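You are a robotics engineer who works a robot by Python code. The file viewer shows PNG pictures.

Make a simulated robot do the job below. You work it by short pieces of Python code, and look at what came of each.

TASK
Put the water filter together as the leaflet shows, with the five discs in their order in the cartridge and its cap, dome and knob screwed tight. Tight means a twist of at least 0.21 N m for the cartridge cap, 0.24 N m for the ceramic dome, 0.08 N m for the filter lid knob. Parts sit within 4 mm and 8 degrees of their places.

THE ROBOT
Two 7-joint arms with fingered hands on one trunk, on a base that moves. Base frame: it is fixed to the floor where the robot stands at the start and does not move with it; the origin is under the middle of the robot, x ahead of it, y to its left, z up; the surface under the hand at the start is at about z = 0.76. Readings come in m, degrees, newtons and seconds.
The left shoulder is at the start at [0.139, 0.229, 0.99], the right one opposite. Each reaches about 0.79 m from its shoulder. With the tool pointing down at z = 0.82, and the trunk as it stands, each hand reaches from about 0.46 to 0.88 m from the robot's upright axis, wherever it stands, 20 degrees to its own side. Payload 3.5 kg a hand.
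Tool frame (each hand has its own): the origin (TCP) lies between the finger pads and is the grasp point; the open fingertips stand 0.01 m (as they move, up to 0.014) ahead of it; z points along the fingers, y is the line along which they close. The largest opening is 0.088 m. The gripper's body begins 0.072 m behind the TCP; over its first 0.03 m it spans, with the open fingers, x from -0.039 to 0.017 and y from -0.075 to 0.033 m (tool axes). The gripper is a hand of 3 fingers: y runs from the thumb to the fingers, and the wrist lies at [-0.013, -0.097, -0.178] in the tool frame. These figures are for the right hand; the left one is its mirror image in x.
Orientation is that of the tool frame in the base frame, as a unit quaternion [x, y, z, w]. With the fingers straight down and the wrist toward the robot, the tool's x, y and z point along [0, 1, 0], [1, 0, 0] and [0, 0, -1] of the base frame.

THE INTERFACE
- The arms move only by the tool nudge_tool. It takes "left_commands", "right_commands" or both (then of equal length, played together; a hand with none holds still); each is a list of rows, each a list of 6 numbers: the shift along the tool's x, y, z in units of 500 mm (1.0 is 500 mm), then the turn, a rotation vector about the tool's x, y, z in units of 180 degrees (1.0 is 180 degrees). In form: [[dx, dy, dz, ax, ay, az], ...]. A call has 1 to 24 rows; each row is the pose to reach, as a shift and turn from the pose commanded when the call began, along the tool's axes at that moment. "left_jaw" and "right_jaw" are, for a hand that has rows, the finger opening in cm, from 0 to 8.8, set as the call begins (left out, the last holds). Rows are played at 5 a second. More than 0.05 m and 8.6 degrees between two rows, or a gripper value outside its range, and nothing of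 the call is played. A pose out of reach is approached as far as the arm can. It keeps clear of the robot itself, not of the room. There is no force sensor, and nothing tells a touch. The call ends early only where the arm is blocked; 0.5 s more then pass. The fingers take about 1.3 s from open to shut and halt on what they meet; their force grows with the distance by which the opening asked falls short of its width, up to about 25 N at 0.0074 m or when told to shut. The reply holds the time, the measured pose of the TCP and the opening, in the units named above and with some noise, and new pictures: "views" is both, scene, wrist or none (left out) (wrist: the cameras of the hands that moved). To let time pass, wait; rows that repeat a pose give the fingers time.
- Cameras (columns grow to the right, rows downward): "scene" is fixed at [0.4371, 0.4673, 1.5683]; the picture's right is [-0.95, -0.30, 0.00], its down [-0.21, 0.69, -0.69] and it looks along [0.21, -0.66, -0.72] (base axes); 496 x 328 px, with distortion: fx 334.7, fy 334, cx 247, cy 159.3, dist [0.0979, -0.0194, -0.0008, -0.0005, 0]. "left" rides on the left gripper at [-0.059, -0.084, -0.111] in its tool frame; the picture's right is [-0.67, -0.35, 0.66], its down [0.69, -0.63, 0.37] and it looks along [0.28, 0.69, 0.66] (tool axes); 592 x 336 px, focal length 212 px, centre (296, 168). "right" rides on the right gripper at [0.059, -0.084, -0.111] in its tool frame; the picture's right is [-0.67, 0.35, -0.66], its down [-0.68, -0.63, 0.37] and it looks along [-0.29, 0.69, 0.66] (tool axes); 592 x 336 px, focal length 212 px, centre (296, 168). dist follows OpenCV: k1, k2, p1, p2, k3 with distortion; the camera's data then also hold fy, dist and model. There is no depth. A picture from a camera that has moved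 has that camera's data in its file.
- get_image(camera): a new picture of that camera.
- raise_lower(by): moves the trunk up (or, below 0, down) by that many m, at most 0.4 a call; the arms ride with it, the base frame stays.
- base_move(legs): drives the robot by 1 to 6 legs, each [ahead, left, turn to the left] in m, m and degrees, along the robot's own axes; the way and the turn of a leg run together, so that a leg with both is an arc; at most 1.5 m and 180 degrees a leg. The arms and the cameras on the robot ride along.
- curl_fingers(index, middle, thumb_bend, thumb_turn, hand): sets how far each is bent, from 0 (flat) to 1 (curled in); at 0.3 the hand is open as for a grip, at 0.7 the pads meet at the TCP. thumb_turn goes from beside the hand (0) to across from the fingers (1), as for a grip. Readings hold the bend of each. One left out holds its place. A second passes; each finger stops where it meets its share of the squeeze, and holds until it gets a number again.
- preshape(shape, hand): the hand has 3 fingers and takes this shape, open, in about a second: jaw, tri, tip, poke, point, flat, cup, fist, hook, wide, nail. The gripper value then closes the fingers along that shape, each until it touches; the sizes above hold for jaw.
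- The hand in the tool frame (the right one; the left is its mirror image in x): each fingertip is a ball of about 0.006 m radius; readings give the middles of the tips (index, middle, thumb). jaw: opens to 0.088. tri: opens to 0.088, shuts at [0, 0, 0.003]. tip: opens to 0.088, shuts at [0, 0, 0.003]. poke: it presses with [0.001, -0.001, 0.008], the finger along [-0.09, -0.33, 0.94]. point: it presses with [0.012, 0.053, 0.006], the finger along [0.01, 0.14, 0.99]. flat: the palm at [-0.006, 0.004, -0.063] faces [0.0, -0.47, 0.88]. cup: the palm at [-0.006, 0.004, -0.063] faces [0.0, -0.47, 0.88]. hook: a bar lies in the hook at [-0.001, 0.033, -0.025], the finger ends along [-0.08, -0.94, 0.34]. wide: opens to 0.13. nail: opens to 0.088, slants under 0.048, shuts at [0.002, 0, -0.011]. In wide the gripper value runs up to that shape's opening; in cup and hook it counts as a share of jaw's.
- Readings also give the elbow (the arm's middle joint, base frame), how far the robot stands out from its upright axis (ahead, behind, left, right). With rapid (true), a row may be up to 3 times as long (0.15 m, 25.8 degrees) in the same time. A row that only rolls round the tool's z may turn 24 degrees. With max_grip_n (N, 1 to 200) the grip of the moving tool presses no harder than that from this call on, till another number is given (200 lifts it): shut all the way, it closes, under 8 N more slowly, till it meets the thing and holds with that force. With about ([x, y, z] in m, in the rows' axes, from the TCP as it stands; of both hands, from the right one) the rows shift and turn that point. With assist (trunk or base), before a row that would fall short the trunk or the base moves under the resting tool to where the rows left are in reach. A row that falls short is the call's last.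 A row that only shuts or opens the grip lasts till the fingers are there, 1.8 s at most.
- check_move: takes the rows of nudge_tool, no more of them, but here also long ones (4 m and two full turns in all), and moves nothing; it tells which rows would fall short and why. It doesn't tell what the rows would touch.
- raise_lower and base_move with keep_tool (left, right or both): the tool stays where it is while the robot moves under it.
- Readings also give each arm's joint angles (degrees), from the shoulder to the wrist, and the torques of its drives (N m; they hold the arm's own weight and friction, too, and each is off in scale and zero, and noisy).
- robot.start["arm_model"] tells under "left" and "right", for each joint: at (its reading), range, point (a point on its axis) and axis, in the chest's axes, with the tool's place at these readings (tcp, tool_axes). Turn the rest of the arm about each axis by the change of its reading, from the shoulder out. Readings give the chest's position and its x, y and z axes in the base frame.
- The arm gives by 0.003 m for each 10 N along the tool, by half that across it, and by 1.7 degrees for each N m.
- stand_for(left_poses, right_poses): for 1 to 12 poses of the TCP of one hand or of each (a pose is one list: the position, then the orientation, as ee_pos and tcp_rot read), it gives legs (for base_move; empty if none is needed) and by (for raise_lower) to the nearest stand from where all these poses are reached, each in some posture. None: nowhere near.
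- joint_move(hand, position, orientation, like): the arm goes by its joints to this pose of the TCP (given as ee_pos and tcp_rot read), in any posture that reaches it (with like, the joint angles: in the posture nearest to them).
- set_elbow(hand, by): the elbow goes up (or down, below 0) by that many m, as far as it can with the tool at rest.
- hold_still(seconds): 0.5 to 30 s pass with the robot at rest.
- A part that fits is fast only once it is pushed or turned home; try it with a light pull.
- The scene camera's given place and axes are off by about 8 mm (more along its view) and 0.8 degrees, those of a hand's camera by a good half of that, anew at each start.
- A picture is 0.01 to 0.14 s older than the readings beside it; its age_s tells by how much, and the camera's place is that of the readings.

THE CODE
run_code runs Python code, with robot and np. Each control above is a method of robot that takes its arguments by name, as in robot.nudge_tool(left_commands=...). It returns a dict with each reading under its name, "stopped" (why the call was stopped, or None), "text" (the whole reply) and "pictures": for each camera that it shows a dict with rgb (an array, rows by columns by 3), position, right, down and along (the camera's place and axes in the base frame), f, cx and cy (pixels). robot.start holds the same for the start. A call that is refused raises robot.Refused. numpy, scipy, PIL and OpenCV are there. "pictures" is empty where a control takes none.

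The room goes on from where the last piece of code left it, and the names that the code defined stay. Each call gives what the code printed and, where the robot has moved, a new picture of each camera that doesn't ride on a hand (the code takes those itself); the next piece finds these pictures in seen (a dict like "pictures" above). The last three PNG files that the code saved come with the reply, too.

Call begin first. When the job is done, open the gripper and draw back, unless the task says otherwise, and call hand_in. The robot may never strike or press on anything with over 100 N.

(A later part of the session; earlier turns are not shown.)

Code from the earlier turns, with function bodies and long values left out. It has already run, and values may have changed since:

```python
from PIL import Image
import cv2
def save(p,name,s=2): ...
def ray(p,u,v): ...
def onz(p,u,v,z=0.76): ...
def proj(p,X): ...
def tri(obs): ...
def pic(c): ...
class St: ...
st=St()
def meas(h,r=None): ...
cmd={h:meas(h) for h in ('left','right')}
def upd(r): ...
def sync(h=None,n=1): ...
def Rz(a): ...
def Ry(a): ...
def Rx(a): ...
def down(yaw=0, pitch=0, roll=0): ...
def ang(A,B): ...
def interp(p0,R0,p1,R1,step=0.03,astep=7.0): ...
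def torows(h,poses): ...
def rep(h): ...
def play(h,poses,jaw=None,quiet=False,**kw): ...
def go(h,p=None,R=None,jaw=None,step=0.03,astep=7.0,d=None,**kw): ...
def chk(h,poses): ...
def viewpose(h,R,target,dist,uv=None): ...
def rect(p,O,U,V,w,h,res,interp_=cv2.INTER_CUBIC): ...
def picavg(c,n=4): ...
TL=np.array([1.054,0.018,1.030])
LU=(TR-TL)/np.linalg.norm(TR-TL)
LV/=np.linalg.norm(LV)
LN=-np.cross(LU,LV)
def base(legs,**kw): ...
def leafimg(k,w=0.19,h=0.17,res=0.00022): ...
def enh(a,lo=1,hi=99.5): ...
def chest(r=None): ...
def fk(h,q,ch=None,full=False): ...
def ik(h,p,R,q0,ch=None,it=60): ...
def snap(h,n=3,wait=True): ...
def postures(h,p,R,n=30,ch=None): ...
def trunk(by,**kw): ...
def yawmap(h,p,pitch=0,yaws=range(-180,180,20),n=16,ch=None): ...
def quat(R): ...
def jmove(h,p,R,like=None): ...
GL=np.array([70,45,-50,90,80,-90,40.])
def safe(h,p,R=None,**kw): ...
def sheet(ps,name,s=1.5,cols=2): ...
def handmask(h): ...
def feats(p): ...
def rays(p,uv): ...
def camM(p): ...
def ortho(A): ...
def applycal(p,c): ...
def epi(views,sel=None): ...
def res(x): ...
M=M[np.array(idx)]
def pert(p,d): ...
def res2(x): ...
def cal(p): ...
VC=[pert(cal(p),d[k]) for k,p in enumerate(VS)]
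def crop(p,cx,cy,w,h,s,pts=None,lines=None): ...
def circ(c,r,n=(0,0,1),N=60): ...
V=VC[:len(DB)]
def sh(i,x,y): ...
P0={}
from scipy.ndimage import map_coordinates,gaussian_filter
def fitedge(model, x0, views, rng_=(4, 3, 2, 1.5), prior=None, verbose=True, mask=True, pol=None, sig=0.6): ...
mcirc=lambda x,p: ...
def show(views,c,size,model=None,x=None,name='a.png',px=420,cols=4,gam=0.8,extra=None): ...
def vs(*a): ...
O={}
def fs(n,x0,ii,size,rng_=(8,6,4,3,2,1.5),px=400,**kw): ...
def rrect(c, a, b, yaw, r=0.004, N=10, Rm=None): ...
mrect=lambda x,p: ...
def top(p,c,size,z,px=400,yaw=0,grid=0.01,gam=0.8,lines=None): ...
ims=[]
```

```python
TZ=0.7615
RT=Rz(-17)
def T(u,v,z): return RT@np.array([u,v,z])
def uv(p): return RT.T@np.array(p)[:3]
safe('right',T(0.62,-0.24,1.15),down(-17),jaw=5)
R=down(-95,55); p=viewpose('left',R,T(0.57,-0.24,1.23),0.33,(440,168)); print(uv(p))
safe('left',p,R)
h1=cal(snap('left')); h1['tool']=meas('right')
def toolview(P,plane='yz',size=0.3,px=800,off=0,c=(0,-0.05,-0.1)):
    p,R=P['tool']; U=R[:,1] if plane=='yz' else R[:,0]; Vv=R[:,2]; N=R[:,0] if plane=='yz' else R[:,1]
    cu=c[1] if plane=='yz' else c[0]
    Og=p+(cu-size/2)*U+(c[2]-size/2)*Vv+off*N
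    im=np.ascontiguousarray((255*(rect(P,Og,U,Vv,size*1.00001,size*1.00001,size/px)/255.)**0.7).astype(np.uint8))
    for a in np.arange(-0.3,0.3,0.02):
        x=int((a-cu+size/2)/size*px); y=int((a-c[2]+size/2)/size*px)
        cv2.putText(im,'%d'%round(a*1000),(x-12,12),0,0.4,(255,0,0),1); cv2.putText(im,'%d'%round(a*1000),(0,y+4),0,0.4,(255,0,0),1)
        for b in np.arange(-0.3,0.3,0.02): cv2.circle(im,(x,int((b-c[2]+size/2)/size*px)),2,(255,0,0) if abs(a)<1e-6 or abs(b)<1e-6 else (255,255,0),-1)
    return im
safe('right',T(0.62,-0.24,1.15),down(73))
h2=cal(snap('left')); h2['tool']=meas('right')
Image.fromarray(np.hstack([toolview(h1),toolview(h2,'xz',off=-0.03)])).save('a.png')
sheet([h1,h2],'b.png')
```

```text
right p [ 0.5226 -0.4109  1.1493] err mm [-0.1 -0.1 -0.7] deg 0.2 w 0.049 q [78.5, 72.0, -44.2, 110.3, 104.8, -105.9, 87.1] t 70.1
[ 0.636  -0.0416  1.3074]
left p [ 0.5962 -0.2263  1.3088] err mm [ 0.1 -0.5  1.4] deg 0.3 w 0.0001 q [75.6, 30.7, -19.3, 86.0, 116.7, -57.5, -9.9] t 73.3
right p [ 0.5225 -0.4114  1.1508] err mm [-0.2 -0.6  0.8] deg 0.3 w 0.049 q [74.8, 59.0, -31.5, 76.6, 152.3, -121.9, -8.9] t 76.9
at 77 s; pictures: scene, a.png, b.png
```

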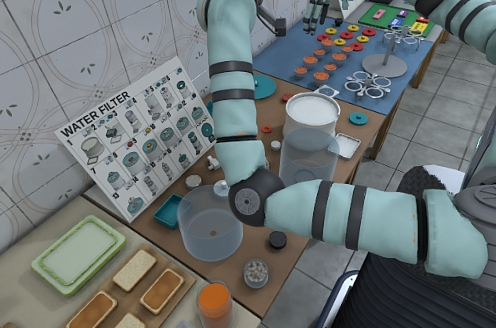

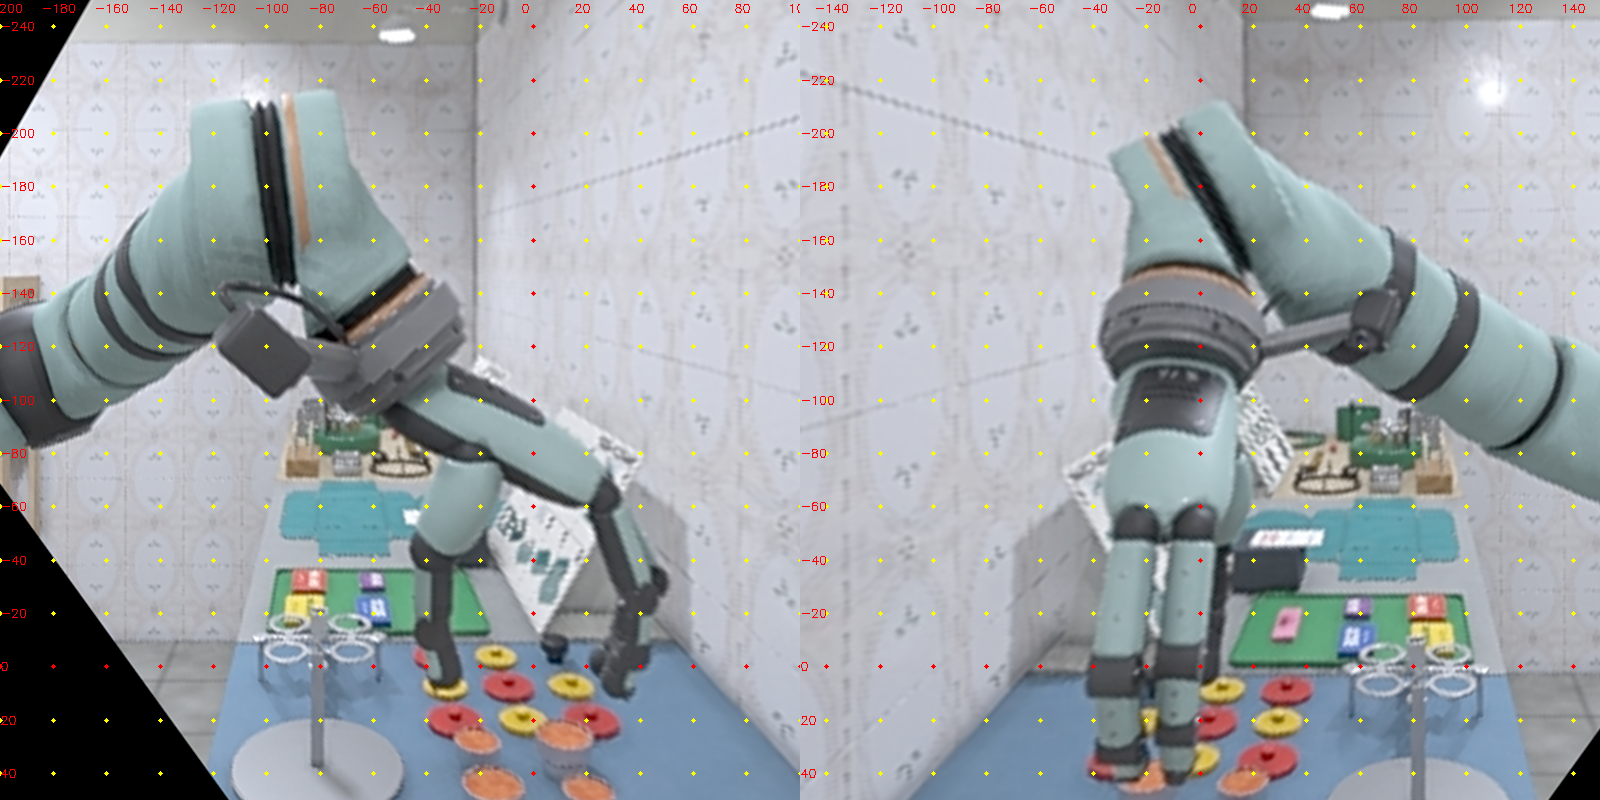

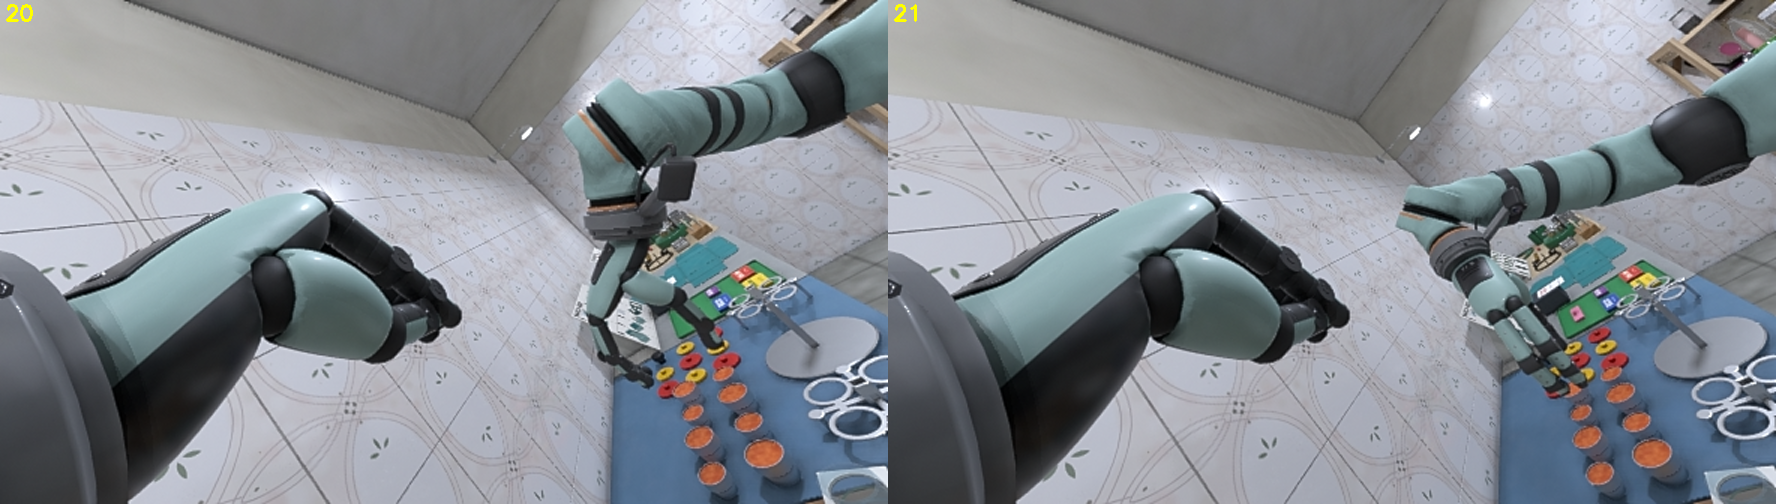

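```python
safe('right',T(0.55,-0.33,1.15),down(20))
safe('left',T(0.66,0.15,1.15),down(-80))
mcyl=lambda x,p:[circ(x[:3],x[3]),circ([x[0],x[1],x[4]],x[3])]
def scan(c,r,views,zs):
    G=[]
    for p in views:
        g=gaussian_filter(np.sqrt(p['rgb'].astype(float)/255),(0.8,0.8,0)); G.append(np.sqrt(sum(np.gradient(g,axis=a)**2 for a in (0,1)).sum(2)))
    sc=[np.mean([np.minimum(0.03,map_coordinates(g,proj(p,circ([c[0],c[1],z],r)).T[::-1],order=1)).mean() for p,g in zip(views,G)]) for z in zs]
    return zs[int(np.argmax(sc))]
z1=scan(P0['ring'],0.08,vs(0,1,12,14),np.arange(0.85,0.95,0.001)); z2=scan(P0['hole'],0.08,vs(9,10,11,0),np.arange(0.85,0.95,0.001));print(z1,z2)
ims=[fs('lower',[0.4755,-0.2245,z1,0.08],(0,1,12,14),0.26,(3,2,1.5)),fs('upper',[0.6775,0.0375,z2,0.08],(9,10,11,0),0.26,(3,2,1.5))]
Image.fromarray(np.vstack(ims)).save('a.png')
ims=[fs('ring',[0.4748,-0.2245,0.770,0.035],(0,1,12,14),0.12,(2,1.5)),
fs('stones',[0.5356,0.1159,0.790,0.029],(10,11,0,11),0.1,(3,2,1.5)),
fs('slid',[0.3426,-0.5529,0.770,0.032],(1,14,15,19),0.1,(4,3,2,1.5)),
fs('cap',[0.7,-0.111,0.778,0.032],(9,13,12,18),0.1,(4,3,2,1.5))]
Image.fromarray(np.vstack(ims)).save('b.png')
```

```text
right p [ 0.4297 -0.477   1.1499] err mm [ 0.2 -0.6 -0.1] deg 0.2 w 0.049 q [45.4, 89.9, -13.8, 109.6, 128.8, -88.0, 23.9] t 80.1
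left p [ 0.676  -0.0478  1.1499] err mm [ 1.   1.7 -0.1] deg 0.3 w 0.0001 q [81.0, 54.7, -41.8, 82.2, 126.5, -96.0, 10.8] t 82.3
0.906 0.878
fit [ 0.4758 -0.2244  0.9029  0.0789] [(56, 0.24), (56, 0.58), (38, 0.56), (16, 0.15)]
fit [0.6769 0.0375 0.8787 0.0795] [(32, 0.15), (44, 0.13), (29, 0.25), (21, 0.38)]
fit [ 0.4751 -0.2243  0.7682  0.0333] [(58, 0.3), (56, 0.35), (45, 0.42), (54, 0.43)]
fit [0.5371 0.1151 0.7876 0.0297] [(60, 0.3), (59, 0.24), 0, (59, 0.24)]
fit [ 0.3423 -0.554   0.7689  0.032 ] [(60, 0.13), (60, 0.25), (60, 0.25), (60, 0.13)]
fit [ 0.6984 -0.111   0.7769  0.0322] [(60, 0.14), (60, 0.13), (60, 0.13), (60, 0.13)]
at 82 s; pictures: scene, a.png, b.png
```

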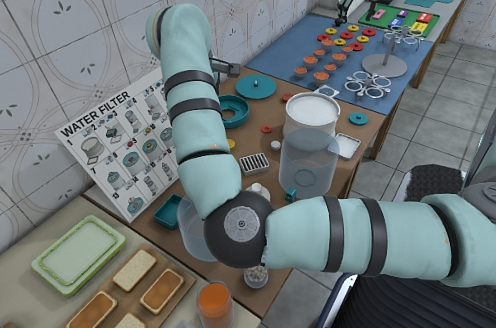

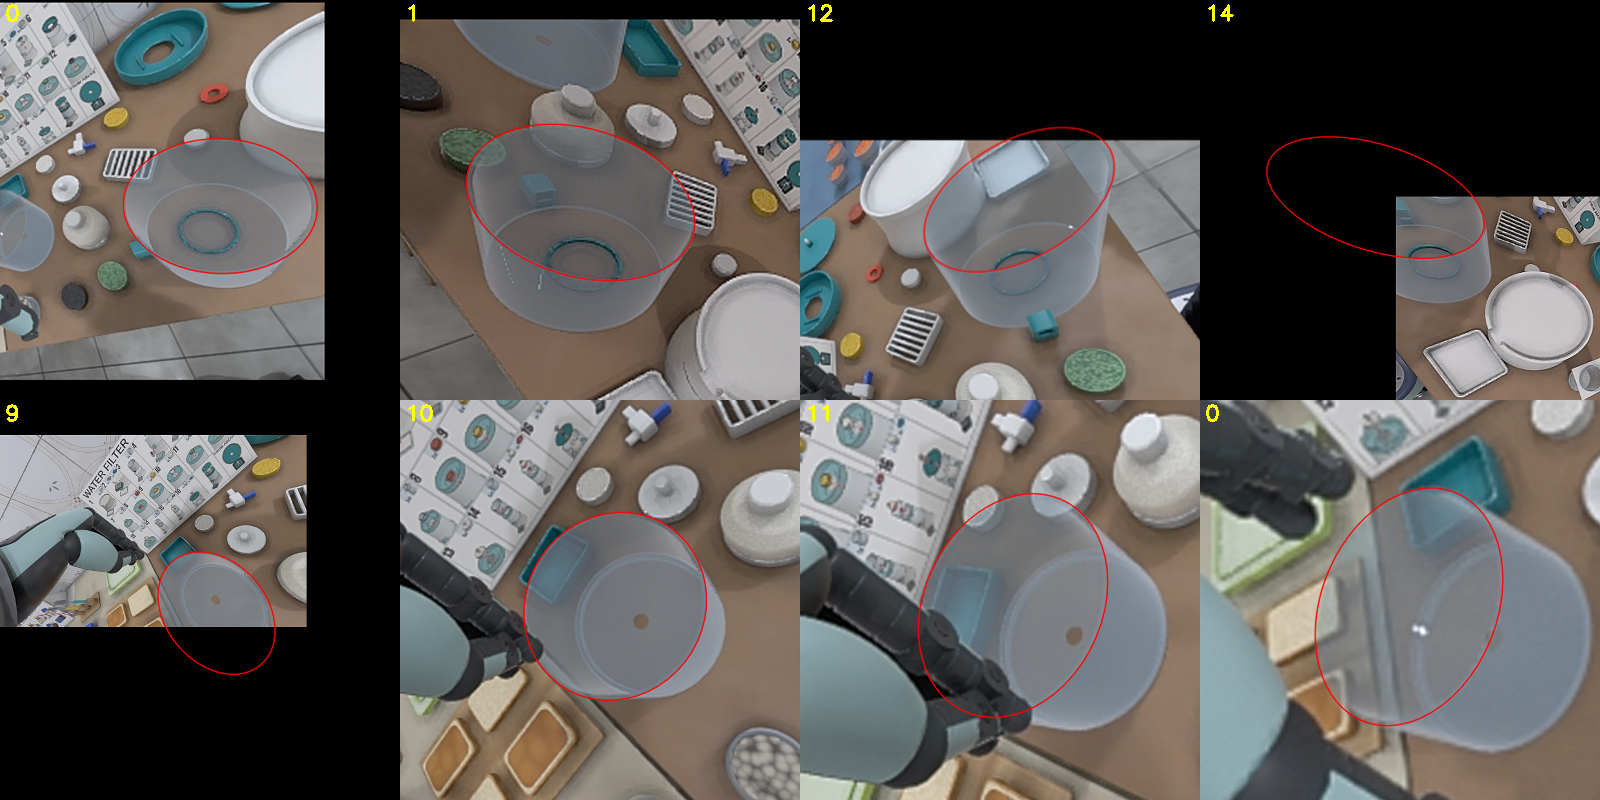

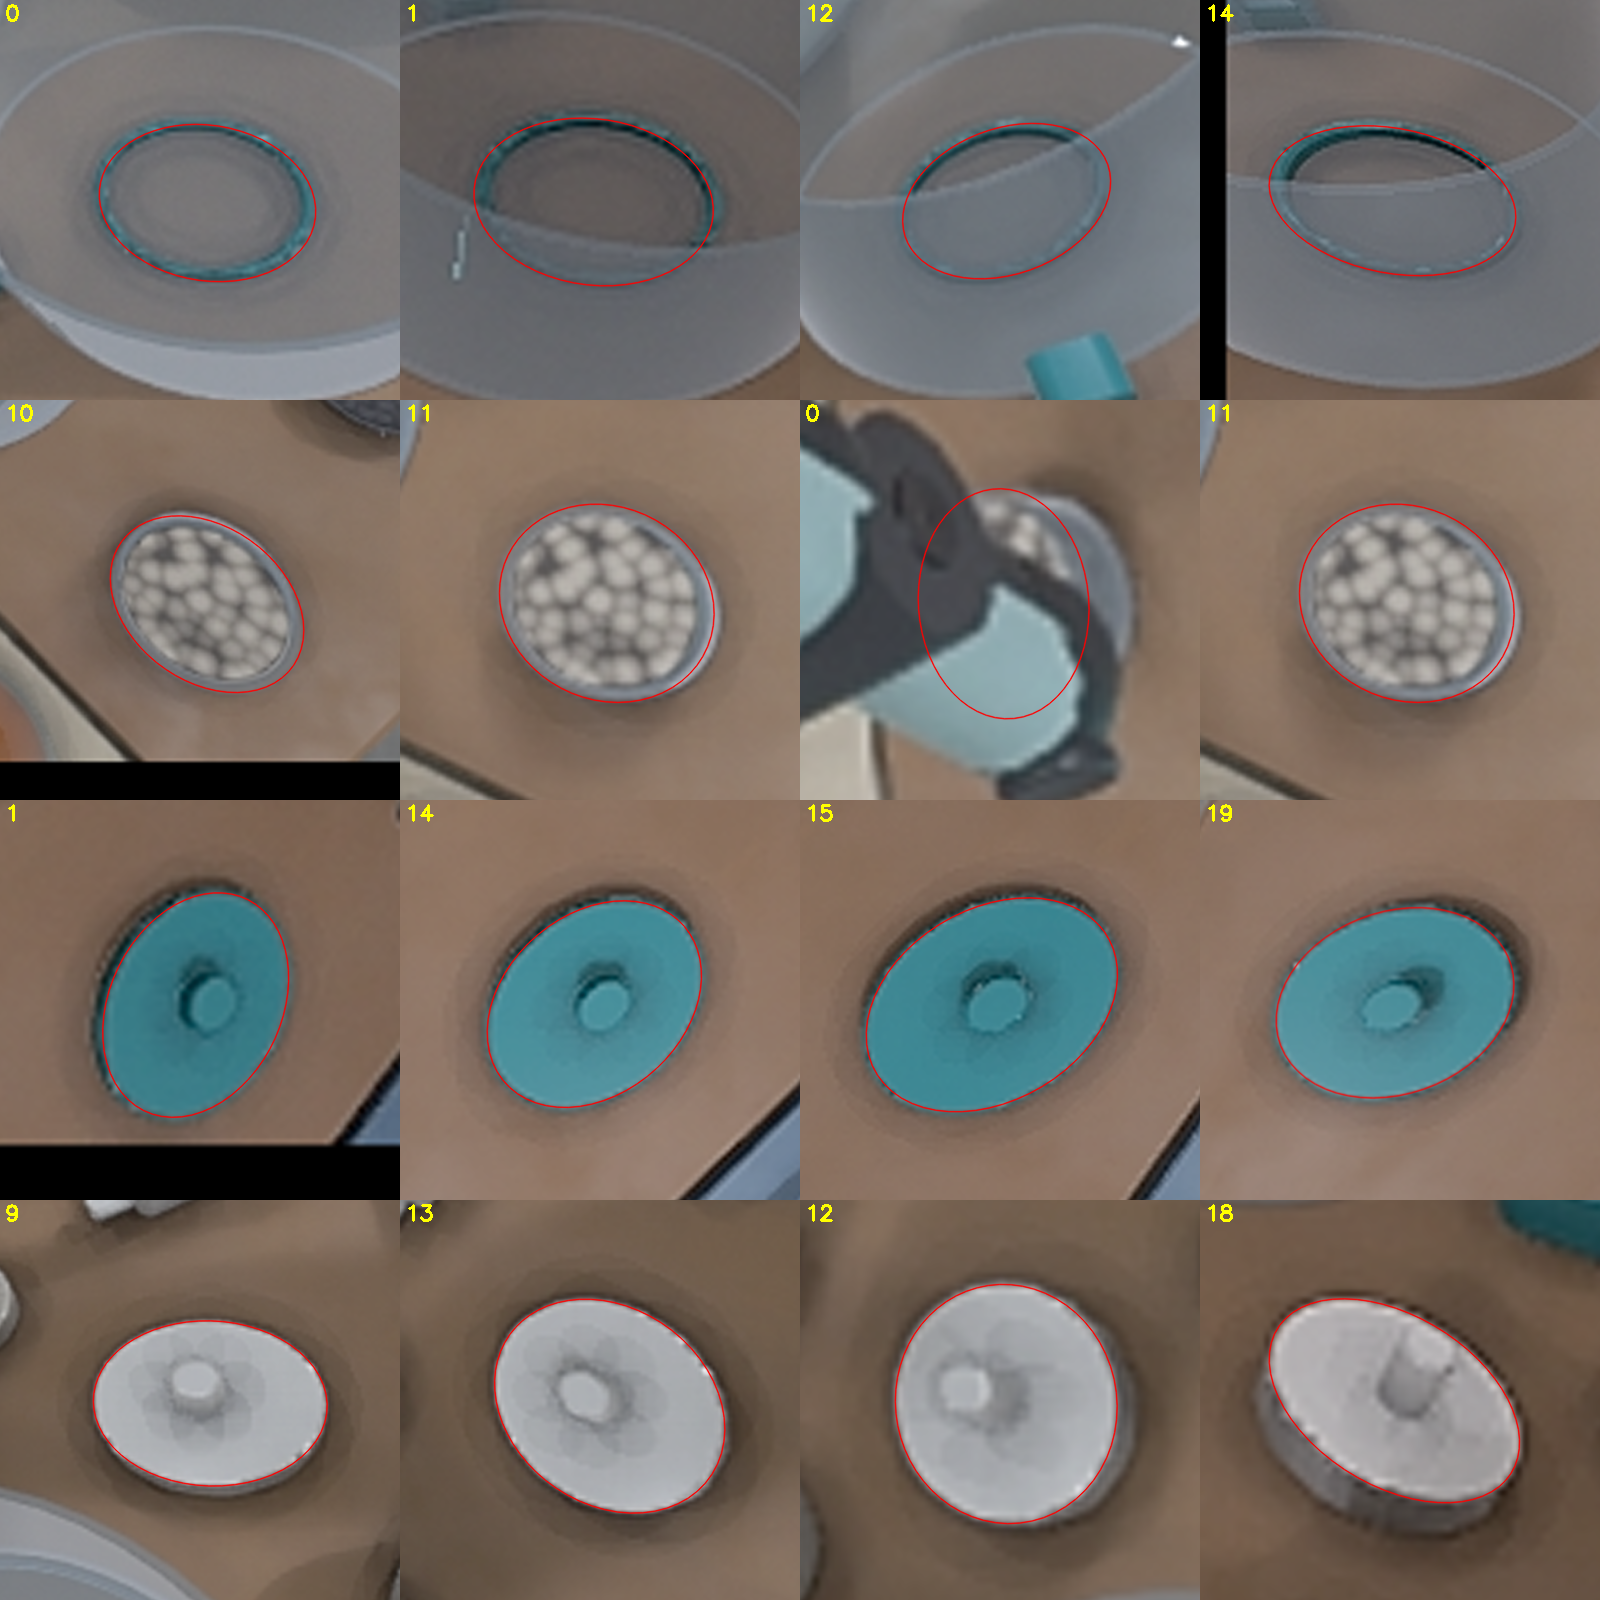

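```python
def handsph(h,w):
    w=w*1000/2; S=[]
    for d in ((18,0,0),(-18,0,0),(0,14.4,-10.8),(0,-14.4,10.8)): S.append(('flange',-10+d[0],-55+d[1],-120+d[2],17))
    S+=[('wrist',-13,-75,-148,32),('wrist',-13,-97,-178,42)]
    for x in (-16,2):
        S+=[('palm',x,-35,-97,13),('palm',x,-10,-85,13),('palm',x,15,-70,13)]
    for x in (-13,6):
        S+=[('knuckle',x,28,-62,9),('finger',x,min(w*0.55+28,w+30),-32,8)]
    S+=[('tip',5,w+6,2,6.5),('tip',-9,w+6,3,6.5),('tip',0,-w-6,1,7),('thumb',3,-22-w*0.1,-62,16),('thumb',2,-(w*0.45+25),-42,10),('thumb',0,-(w*0.8+16),-16,8)]
    S+=[('cam',66,-92,-118,20),('cam',35,-75,-118,10)]
    A=np.array([s[1:] for s in S],float)/1000
    if h=='left': A[:,0]*=-1
    return [s[0] for s in S],A
ENV={'stand':('cyl',[0.5001,-0.4352],0.089,TZ,0.873),'lower':('tube',[0.4755,-0.2244],0.079,TZ,0.904),'upper':('tube',[0.677,0.0375],0.079,TZ,0.879),
'dome':('cyl',[0.593,-0.0915],0.042,TZ,0.838),'cart':('cyl',[0.4685,-0.5806],0.045,TZ,0.85),'collar':('tube',[0.8056,-0.4495],0.081,TZ,0.796),'orange':('cyl',[0.61,0.27],0.045,TZ,0.89)}
# leaflet plane from matched points
VV=VC; X=[]
for m in M[::3]:
    i,j=int(m[0]),int(m[1]); x,e=tri([(VV[i],m[2],m[3]),(VV[j],m[4],m[5])])
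    if e.max()<0.0004: X.append(x)
X=np.array(X); a=X[(np.abs((X-TL)@LN)<0.015)&((X-TL)@LU>0.02)&((X-TL)@LU<0.38)&(X[:,2]>0.79)]
for k in range(3):
    LC=a.mean(0); LN=np.linalg.svd(a-LC,full_matrices=False)[2][2]; LN*=np.sign(LN[2]); a=a[np.abs((a-LC)@LN)<0.003]
print('leaflet',len(a),uv(LC),uv(LN)); XT=X@RT; w=XT[(XT[:,0]>0.9)&(np.abs((X-LC)@LN)>0.03)]; print('wall u',np.percentile(w[:,0],[25,50,75]))
WALLU=np.median(w[:,0])
def sdf(e,P):
    k,c,r,z0,z1=e; rr=np.linalg.norm(P[:,:2]-np.array(c)[:2],axis=1)
    dr=rr-r if k=='cyl' else np.abs(rr-r)-0.0015
    dz=np.maximum(z0-P[:,2],P[:,2]-z1)
    return np.hypot(np.maximum(dr,0),np.maximum(dz,0))+np.minimum(np.maximum(dr,dz),0)
def clear(h,p,R,w,skip=(),top_=4,q=None,notip=False):
    N,A=handsph(h,w); P=A[:,:3]@R.T+p; rad=A[:,3]; N=list(N)
    if q is not None:
        pts=fk(h,q,None,True)[2]; el,wr=pts[3],pts[5]
        for t in np.linspace(0,0.85,7): P=np.vstack([P,el+(wr-el)*t]); rad=np.r_[rad,0.055-0.017*t]; N.append('arm')
    out=[]
    D={n:sdf(e,P)-rad for n,e in ENV.items() if n not in skip}
    D['table']=P[:,2]-TZ-rad; D['wall']=WALLU-(P@RT)[:,0]-rad
    lu=(P-TL)@LU; D['leaflet']=np.hypot(np.hypot(np.maximum((P-LC)@LN,0),np.maximum(0,np.maximum(-lu-0.01,lu-0.42))),np.maximum(0,-(P-TL)@LV-0.01))-rad
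    for n,d_ in D.items():
        if notip: d_=d_+np.array([1 if x=='tip' else 0 for x in N])
        i=np.argmin(d_); out.append((round(d_[i]*1000),n,N[i]))
    return sorted(out)[:top_]
pt=np.array([0.8084,0.0056,0.772])
for h,y in (('left',-103.4),('right',76.6)):
    print(h,clear(h,pt,down(y),0.11))
    print(robot.stand_for(**{h+'_poses':[list(pt)+quat(down(y)),list(pt+[0,0,0.19])+quat(down(y))]})['text'])
    pp=np.array([0.3766,-0.3963,0.776]);print(h,clear(h,pp,down(y-4),0.11))
    print(robot.stand_for(**{h+'_poses':[list(pp)+quat(down(y-4)),list(pp+[0,0,0.19])+quat(down(y-4))]})['text'])
```

```text
leaflet 2008 [0.9356 0.1374 0.918 ] [-0.8656  0.006   0.5007]
wall u [1.0524 1.0558 1.0585]
left [(1, 'table', 'tip'), (16, 'upper', 'cam'), (50, 'leaflet', 'tip'), (150, 'dome', 'finger')]
legs: [[0.15, 0.0, 0.0]]
by: -0.1
left [(5, 'table', 'tip'), (12, 'lower', 'wrist'), (12, 'stand', 'palm'), (105, 'cart', 'finger')]
legs: [[0.0, -0.075, 0.0]]
by: -0.1
right [(1, 'table', 'tip'), (17, 'upper', 'cam'), (57, 'leaflet', 'tip'), (84, 'dome', 'cam')]
legs: [[0.075, 0.075, 0.0], [0.0, 0.0, 30.0]]
by: -0.2
right [(5, 'table', 'tip'), (12, 'stand', 'palm'), (50, 'lower', 'tip'), (96, 'cart', 'wrist')]
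legs: []
by: 0.0
at 82 s; pictures: scene
```

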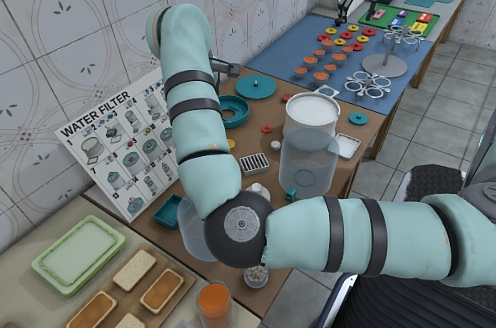

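```python
safe('left',T(0.50,0.40,1.15),down(-40))
def scene(n=3):
    p=picavg('scene',n); p['h']='scene'; p['id']='S'; return cal(p)
s_=scene()
im=rect(s_,T(0.55,0.1,1.3),T(-1,0,0),np.array([0,0,-1.]),0.7,1.3,0.0015)
im=np.ascontiguousarray((255*(im/255.)**0.6).astype(np.uint8))
for u in np.arange(0,0.55,0.05):
    x=int((0.55-u)/0.0015); cv2.line(im,(x,0),(x,im.shape[0]),(255,255,0),1); cv2.putText(im,'%.2f'%u,(x-15,12),0,0.35,(255,0,0),1)
for z in np.arange(0,1.3,0.1): cv2.putText(im,'%.1f'%z,(0,int((1.3-z)/0.0015)),0,0.4,(255,0,0),1)
Image.fromarray(im).save('a.png'); save(s_,'b.png',2)
for px in [(785/3,955/3),(1160/3,350/3),(735/3,203/3)]: print(uv(onz(VC[20],*px,TZ)))
```

```text
left p [0.5946 0.2367 1.1501] err mm [-0.5  0.4  0.1] deg 0.2 w 0.0001 q [45.1, 126.3, -37.3, 115.8, 143.2, -54.3, 2.2] t 85.4
[0.4171 0.3397 0.7615]
[ 0.4083 -0.4994  0.7615]
[ 1.0268 -0.5019  0.7615]
at 85 s; pictures: scene, a.png, b.png
```

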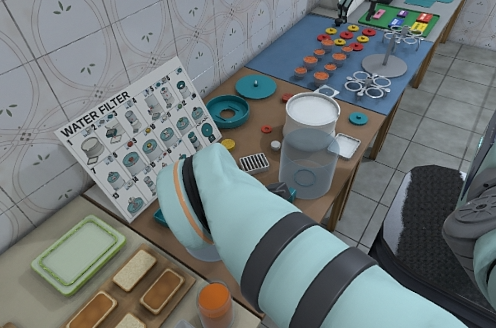

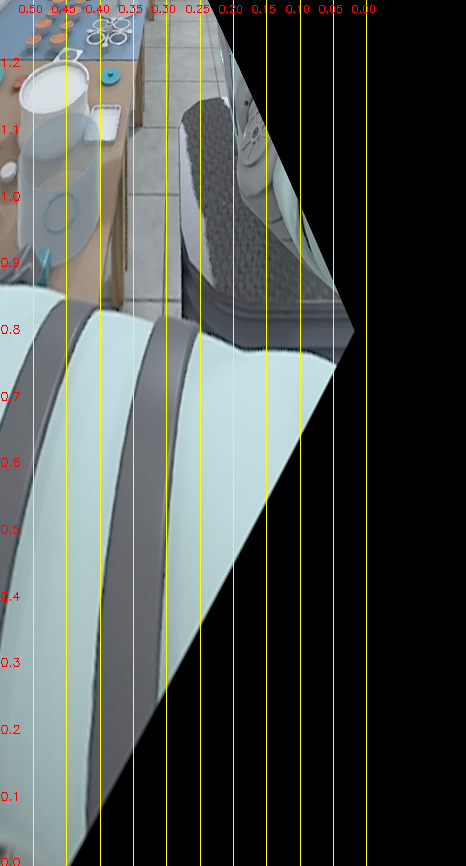

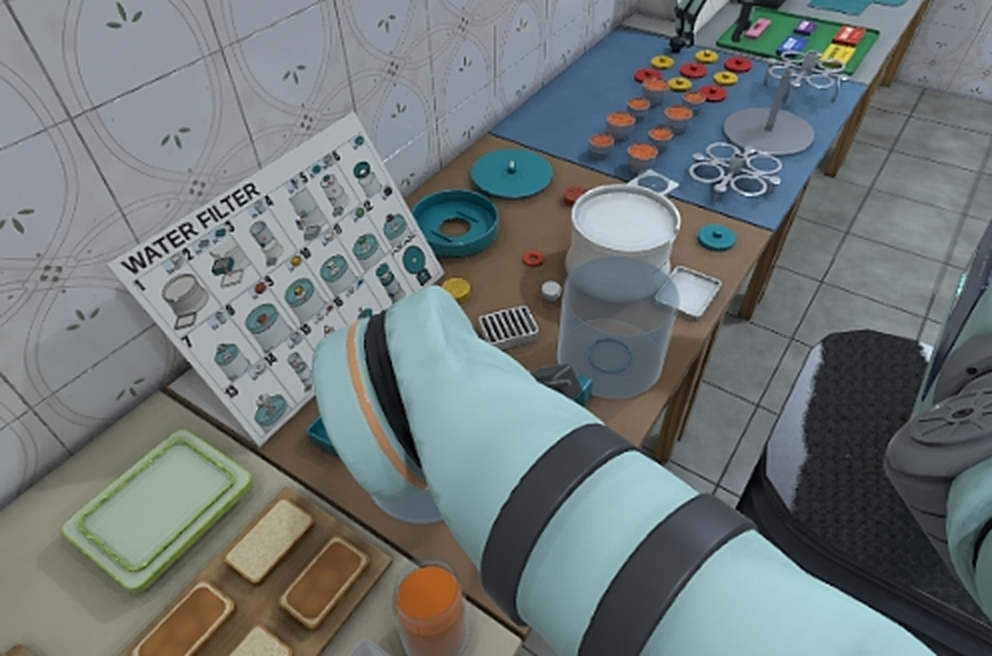

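```python
def mkchest(u,v,hd,z):
    x=np.interp(z,[0.971,1.191,1.38],[0.0884,0.002,0.0]); pit=np.interp(z,[0.971,1.191,1.38],[22.5,5.5,0])
    return T(u,v,0)+Rz(hd)@np.array([x,0,z]),Rz(hd)@Ry(pit)
def armclear(h,q,ch,skip=()):
    pts=fk(h,q,ch,True)[2]; el,wr=pts[3],pts[5]; t=np.linspace(0,0.85,7)[:,None]
    P=np.vstack([el+(wr-el)*t,el+(pts[1]-el)*t]); rad=np.r_[0.055-0.017*t[:,0],0.06+0*t[:,0]]
    return min((round((sdf(e,P)-rad).min()*1000),n) for n,e in ENV.items() if n not in skip)
def trystand(h,poses,u,v,hd,z):
    ch=mkchest(u,v,hd,z); q=GL.copy(); s=''
    for p,R in poses:
        q,e=ik(h,np.array(p),R,q,ch); s+=' | %s %s %s'%('ok ' if e<1e-3 else 'NO(%.3f)'%e,q.round().astype(int),armclear(h,q,ch))
    print((u,v,hd,z),s)
for stn in [(0.13,0.25,-17,1.05),(0.13,0.35,-17,1.05),(0.13,0.35,-17,1.1),(0.13,0.2,0,1.05),(0.13,0.2,0,1.1),(0.13,0.15,10,1.1)]:
    trystand('right',[(pt+[0,0,0.17],down(76.6)),(pt,down(76.6))],*stn)
for stn in [(0.13,0.1,-17,1.05),(0.15,0.05,-17,1.05),(0.13,0.1,-30,1.1)]:
    trystand('left',[(pt+[0,0,0.17],down(-103.4)),(pt,down(-103.4))],*stn)
```

```text
(0.13, 0.25, -17, 1.05)  | ok  [  98   26  -39   47  127 -107  -20] (77, 'lower') | ok  [ 83  19 -40  42 113 -91 -39] (-8, 'lower')
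(0.13, 0.35, -17, 1.05)  | ok  [  93   39  -39   55  136 -112  -22] (74, 'lower') | ok  [ 77  32 -37  51 120 -97 -41] (-2, 'lower')
(0.13, 0.35, -17, 1.1)  | ok  [  87   33  -39   45  130 -108  -32] (114, 'lower') | ok  [ 79  21 -38  25 118 -93 -59] (54, 'upper')
(0.13, 0.2, 0, 1.05)  | ok  [  84   50  -37   74  128 -101   -7] (53, 'lower') | ok  [ 67  42 -35  71 111 -87 -23] (-37, 'lower')
(0.13, 0.2, 0, 1.1)  | ok  [ 78  45 -38  67 123 -96 -15] (83, 'lower') | ok  [ 64  35 -37  57 109 -82 -35] (1, 'lower')
(0.13, 0.15, 10, 1.1)  | ok  [ 71  55 -36  76 121 -92  -9] (81, 'lower') | ok  [ 57  44 -35  67 107 -77 -28] (-4, 'lower')
(0.13, 0.1, -17, 1.05)  | ok  [  89   44  -38   61  133 -109  -17] (77, 'orange') | ok  [ 73  37 -36  58 117 -94 -35] (-14, 'orange')
(0.15, 0.05, -17, 1.05)  | ok  [  85   52  -37   68  138 -110  -17] (73, 'orange') | ok  [ 68  44 -34  65 121 -96 -35] (-19, 'orange')
(0.13, 0.1, -30, 1.1)  | ok  [ 68  62 -33  74 133 -99 -21] (102, 'orange') | ok  [ 54  50 -32  65 118 -85 -40] (17, 'orange')
at 85 s; pictures: none, as the robot has not moved
```

```python
def rob():
    x,y,hd=st.r['robot x, y, heading']; a=uv([x,y,0]); return a[0],a[1],hd
def driveto(u,v,hd=-17,**kw):
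    x,y,h0=st.r['robot x, y, heading']; d=Rz(h0).T@(T(u,v,0)-[x,y,0])
    legs=[[float(d[0]),float(d[1]),0]]
    if abs(hd-h0)>0.7: legs.append([0,0,float(hd-h0)])
    base(legs,**kw); print('robot',np.round(rob(),3))
def trunkto(z,**kw):
    by=z-st.r['chest position'][2]
    if abs(by)>0.005: trunk(float(by),**kw)
def state(h,w=None,skip=()):
    p,R=meas(h); q=st.r[h+'_joint angles']
    print('clear',clear(h,p,R,st.r[h+'_grip_width'] if w is None else w,skip),'arm',armclear(h,q,chest(),skip),'elbow',uv(st.r[h+'_elbow']),'chest z',st.r['chest position'][2])
safe('left',T(0.50,0.30,1.22),down(-50))
driveto(0.125,0.33)
trunkto(1.11)
upd(robot.preshape(shape='wide',hand='right'))
if safe('right',pt+[0,0,0.2],down(76.6),jaw=11): state('right')
print(st.r['right_fingertips'],st.r['right_shape'])
print(chk('right',[(pt,down(76.6))]))
a=cal(snap('right')); sheet([a],'a.png',2,1)
```

```text
left p [0.566  0.1398 1.2187] err mm [ 0.1 -0.9 -1.3] deg 0.1 w 0.0001 q [53.8, 99.0, -11.8, 116.3, 138.6, -92.8, 38.1] t 87.6
None [0.2182, 0.2721, -17.4] [0.506, 0.263, 0.589, 0.594]
robot [  0.129   0.324 -17.4  ]
None [0.243, 0.2659, 1.1093] [[0.938, -0.2914, -0.1876], [0.2967, 0.955, 0.0], [0.1792, -0.0557, 0.9822]] [-0.186, 0.269]
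left p [0.6889 0.443  1.1398] err mm [ 0.1 -0.  -0.1] deg 0.0 w 0.0001 q [52.6, 121.0, -15.3, 120.0, 148.1, -72.9, 21.4] t 93.5
right p [ 0.5517 -0.1726  1.0715] err mm [ 0.  -0.1 -0.2] deg 0.0 w 0.049 q [42.2, 105.9, -12.9, 114.3, 135.2, -73.0, 15.1] t 93.5
right p [0.8075 0.0052 0.9731] err mm [-0.9 -0.4  1.1] deg 0.0 w 0.1103 q [90.7, 27.4, -37.1, 38.3, 128.5, -110.6, -31.0] t 97.8
clear [(105, 'upper', 'tip'), (159, 'leaflet', 'tip'), (202, 'table', 'tip'), (203, 'dome', 'tip')] arm (141, 'lower') elbow [0.516  0.0608 1.0963] chest z 1.1078
[[0.0044, 0.0611, -0.0036], [-0.0088, 0.0606, -0.0032], [-0.0004, -0.0613, -0.006]] wide
right hand would fall short: row 1 (row 1: the arm is stretched; short by 0.02 m and 0.0 degrees; the last pose is in reach with the trunk moved by -0.1 m; with assist the robot looks for a place from which the rows are in reach)
right fingertips at the last pose, as now bent (base frame): [[0.817, 0.065, 0.775], [0.831, 0.062, 0.774], [0.794, -0.055, 0.776]]
at 98 s; pictures: scene, a.png
```

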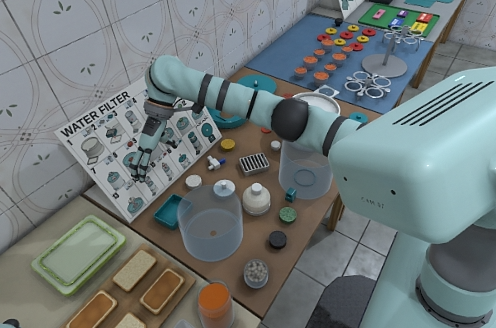

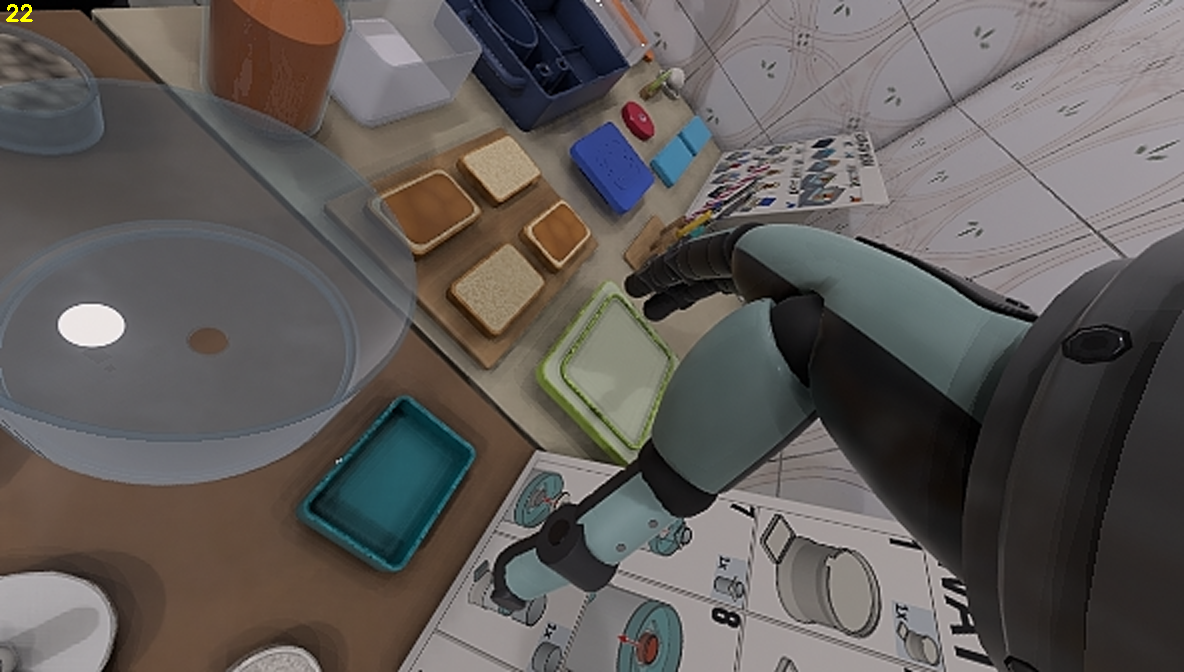

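```python
trunkto(1.065)
print(chk('right',[(pt,down(76.6))]))
safe('right',pt+[0,0,0.07],down(76.6)); state('right')
b=cal(snap('right'))
x=fitedge(mrect,[0.8084,0.0056,0.783,0.035,0.0455,-0.0134],[a,b,V[18]],(1.5,1))
show([a,b],x[:3],0.13,mrect,x,px=600,extra=[rrect([x[0],x[1],TZ],x[3],x[4],x[5]*1000)])
sheet([b],'b.png',2,1)
```

```text
None [0.2637, 0.26, 1.0589] [[0.9236, -0.2872, -0.2538], [0.2967, 0.955, -0.0009], [0.2426, -0.0745, 0.9672]] [-0.143, 0.312]
left p [0.6887 0.4447 1.0979] err mm [ 0.2 -0.  -0.2] deg 0.1 w 0.0001 q [64.0, 128.7, -23.1, 122.3, 154.2, -71.2, 17.1] t 100.5
right p [0.8066 0.0057 0.9287] err mm [ 0.1  0.  -0.2] deg 0.0 w 0.1103 q [88.1, 28.8, -26.3, 51.3, 123.5, -117.7, -19.6] t 100.5
every row is in reach
right fingertips at the last pose, as now bent (base frame): [[0.819, 0.066, 0.776], [0.833, 0.062, 0.775], [0.796, -0.054, 0.776]]
right p [0.8096 0.006  0.8402] err mm [ 1.2  0.4 -1.8] deg 0.2 w 0.1103 q [80.2, 25.3, -25.9, 49.6, 114.4, -109.2, -30.3] t 101.6
clear [(44, 'upper', 'thumb'), (69, 'table', 'tip'), (91, 'leaflet', 'tip'), (131, 'dome', 'cam')] arm (23, 'lower') elbow [0.5207 0.0512 0.9732] chest z 1.0594
fit [ 0.8097  0.0062  0.7806  0.0349  0.0445 -0.0133] [(56, 0.2), (29, 0.26), (52, 0.35)]
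at 102 s; pictures: scene, a.png, b.png
```

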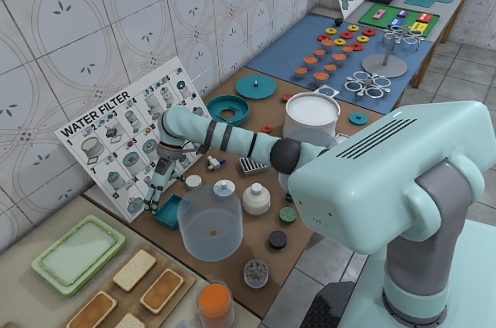

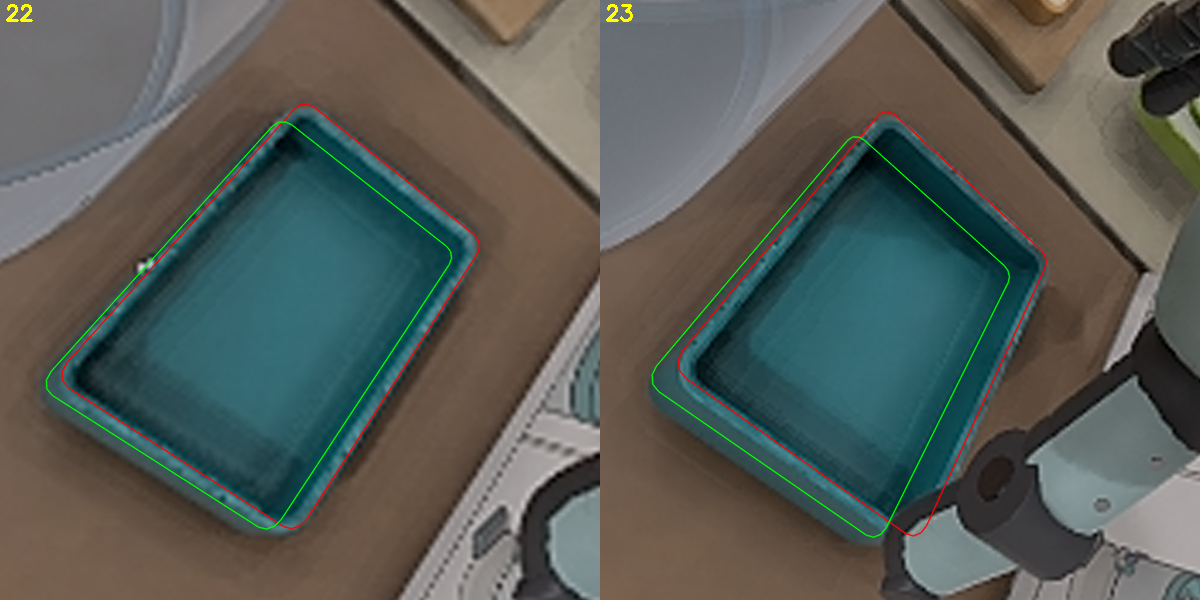

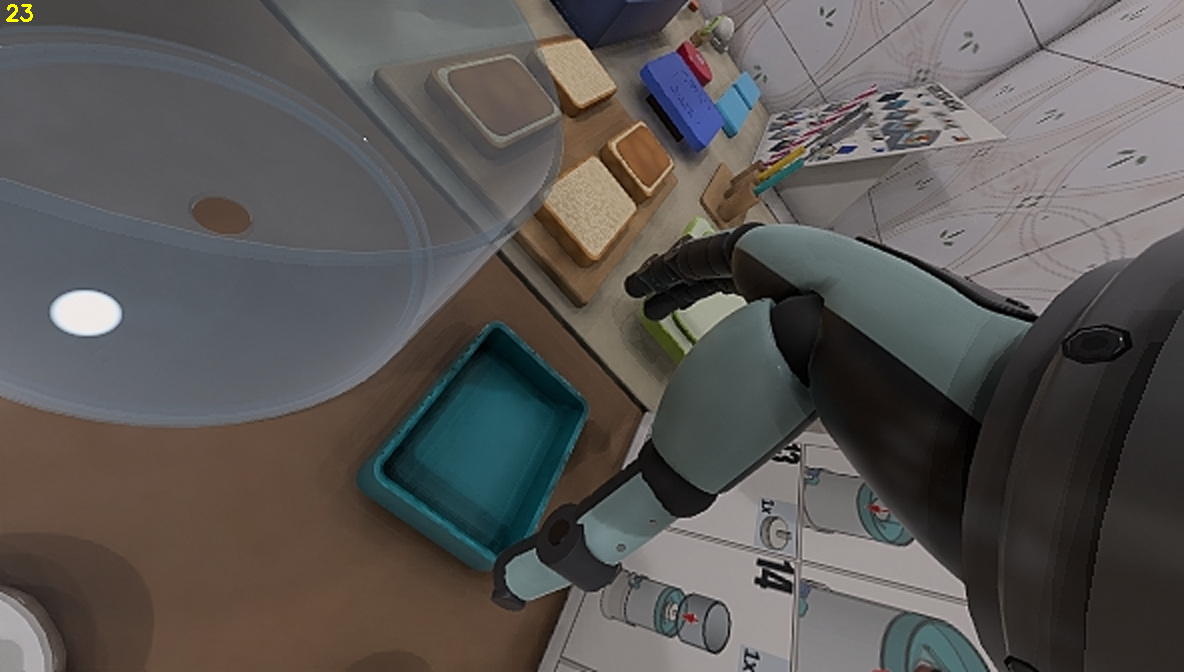

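```python
TZ=0.7605
def elbow(h,by):
    r=upd(robot.set_elbow(hand=h,by=by)); print('elbow',r['stopped'],uv(r[h+'_elbow'])); rep(h)
def grip(h,jaw,n=None,rows=3):
    kw={} if n is None else dict(max_grip_n=n)
    play(h,[cmd[h]]*rows,jaw,**kw); print('   tips',st.r[h+'_fingertips'],'bend',st.r[h+'_bend'])
elbow('right',0.08); state('right')
pt=np.array([0.8092,0.006,0.772])
go('right',pt+[0,0,0.03],down(76.7),step=0.015); state('right')
```

```text
elbow None [0.5292 0.0177 1.0491]
right p [0.8101 0.0051 0.8424] err mm [ 1.7 -0.5  0.4] deg 0.3 w 0.1103 q [95.3, 38.6, -75.1, 50.8, 148.4, -81.7, -46.6] t 103.4
clear [(46, 'upper', 'thumb'), (73, 'table', 'tip'), (91, 'leaflet', 'tip'), (132, 'dome', 'cam')] arm (85, 'lower') elbow [0.5292 0.0177 1.0491] chest z 1.0587
right p [0.8094 0.006  0.8006] err mm [ 0.2  0.  -1.4] deg 0.3 w 0.1103 q [89.9, 35.1, -70.0, 47.4, 142.7, -81.5, -48.9] t 104.4
clear [(31, 'table', 'tip'), (33, 'upper', 'cam'), (71, 'leaflet', 'tip'), (101, 'dome', 'cam')] arm (57, 'lower') elbow [0.5301 0.0298 1.0206] chest z 1.0599
at 104 s; pictures: scene
```

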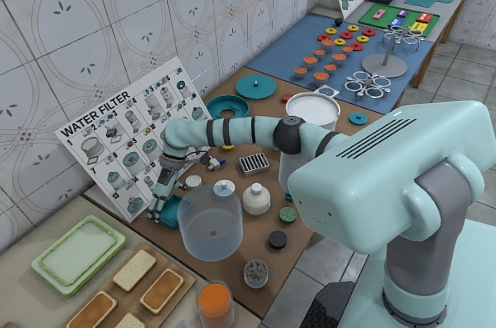

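```python
go('right',pt,step=0.01); state('right')
a=cal(snap('right'))
grip('right',7.0,12,rows=5)
b=cal(snap('right'))
go('right',d=[0,0,0.03],step=0.008)
c_=cal(snap('right')); print(st.r['right_fingertips'])
sheet([a,b,c_],'a.png')
```

```text
right p [0.8107 0.006  0.7714] err mm [ 1.5  0.  -0.6] deg 0.3 w 0.1103 q [87.4, 32.2, -69.2, 43.3, 141.1, -80.3, -52.6] t 105.5
clear [(2, 'table', 'tip'), (17, 'upper', 'cam'), (55, 'leaflet', 'tip'), (85, 'dome', 'cam')] arm (43, 'lower') elbow [0.5272 0.0382 1.0034] chest z 1.0598
right p [0.8113 0.0059 0.7731] err mm [ 2.1 -0.1  1.1] deg 0.3 w 0.0821 q [87.5, 32.3, -69.2, 43.3, 141.2, -80.5, -52.5] t 107.7
   tips [[0.0047, 0.053, 0.0009], [-0.0094, 0.0494, 0.0027], [-0.0001, -0.0526, 0.0001]] bend [0.28, 0.31, 0.35, 0.97]
right p [0.8108 0.0055 0.8017] err mm [ 1.6 -0.5 -0.3] deg 0.3 w 0.0886 q [89.4, 34.9, -68.6, 47.4, 141.5, -82.0, -48.5] t 109.7
[[0.0053, 0.0513, 0.0018], [-0.0094, 0.0494, 0.0027], [0.0003, -0.052, 0.0014]]
at 110 s; pictures: scene, a.png
```

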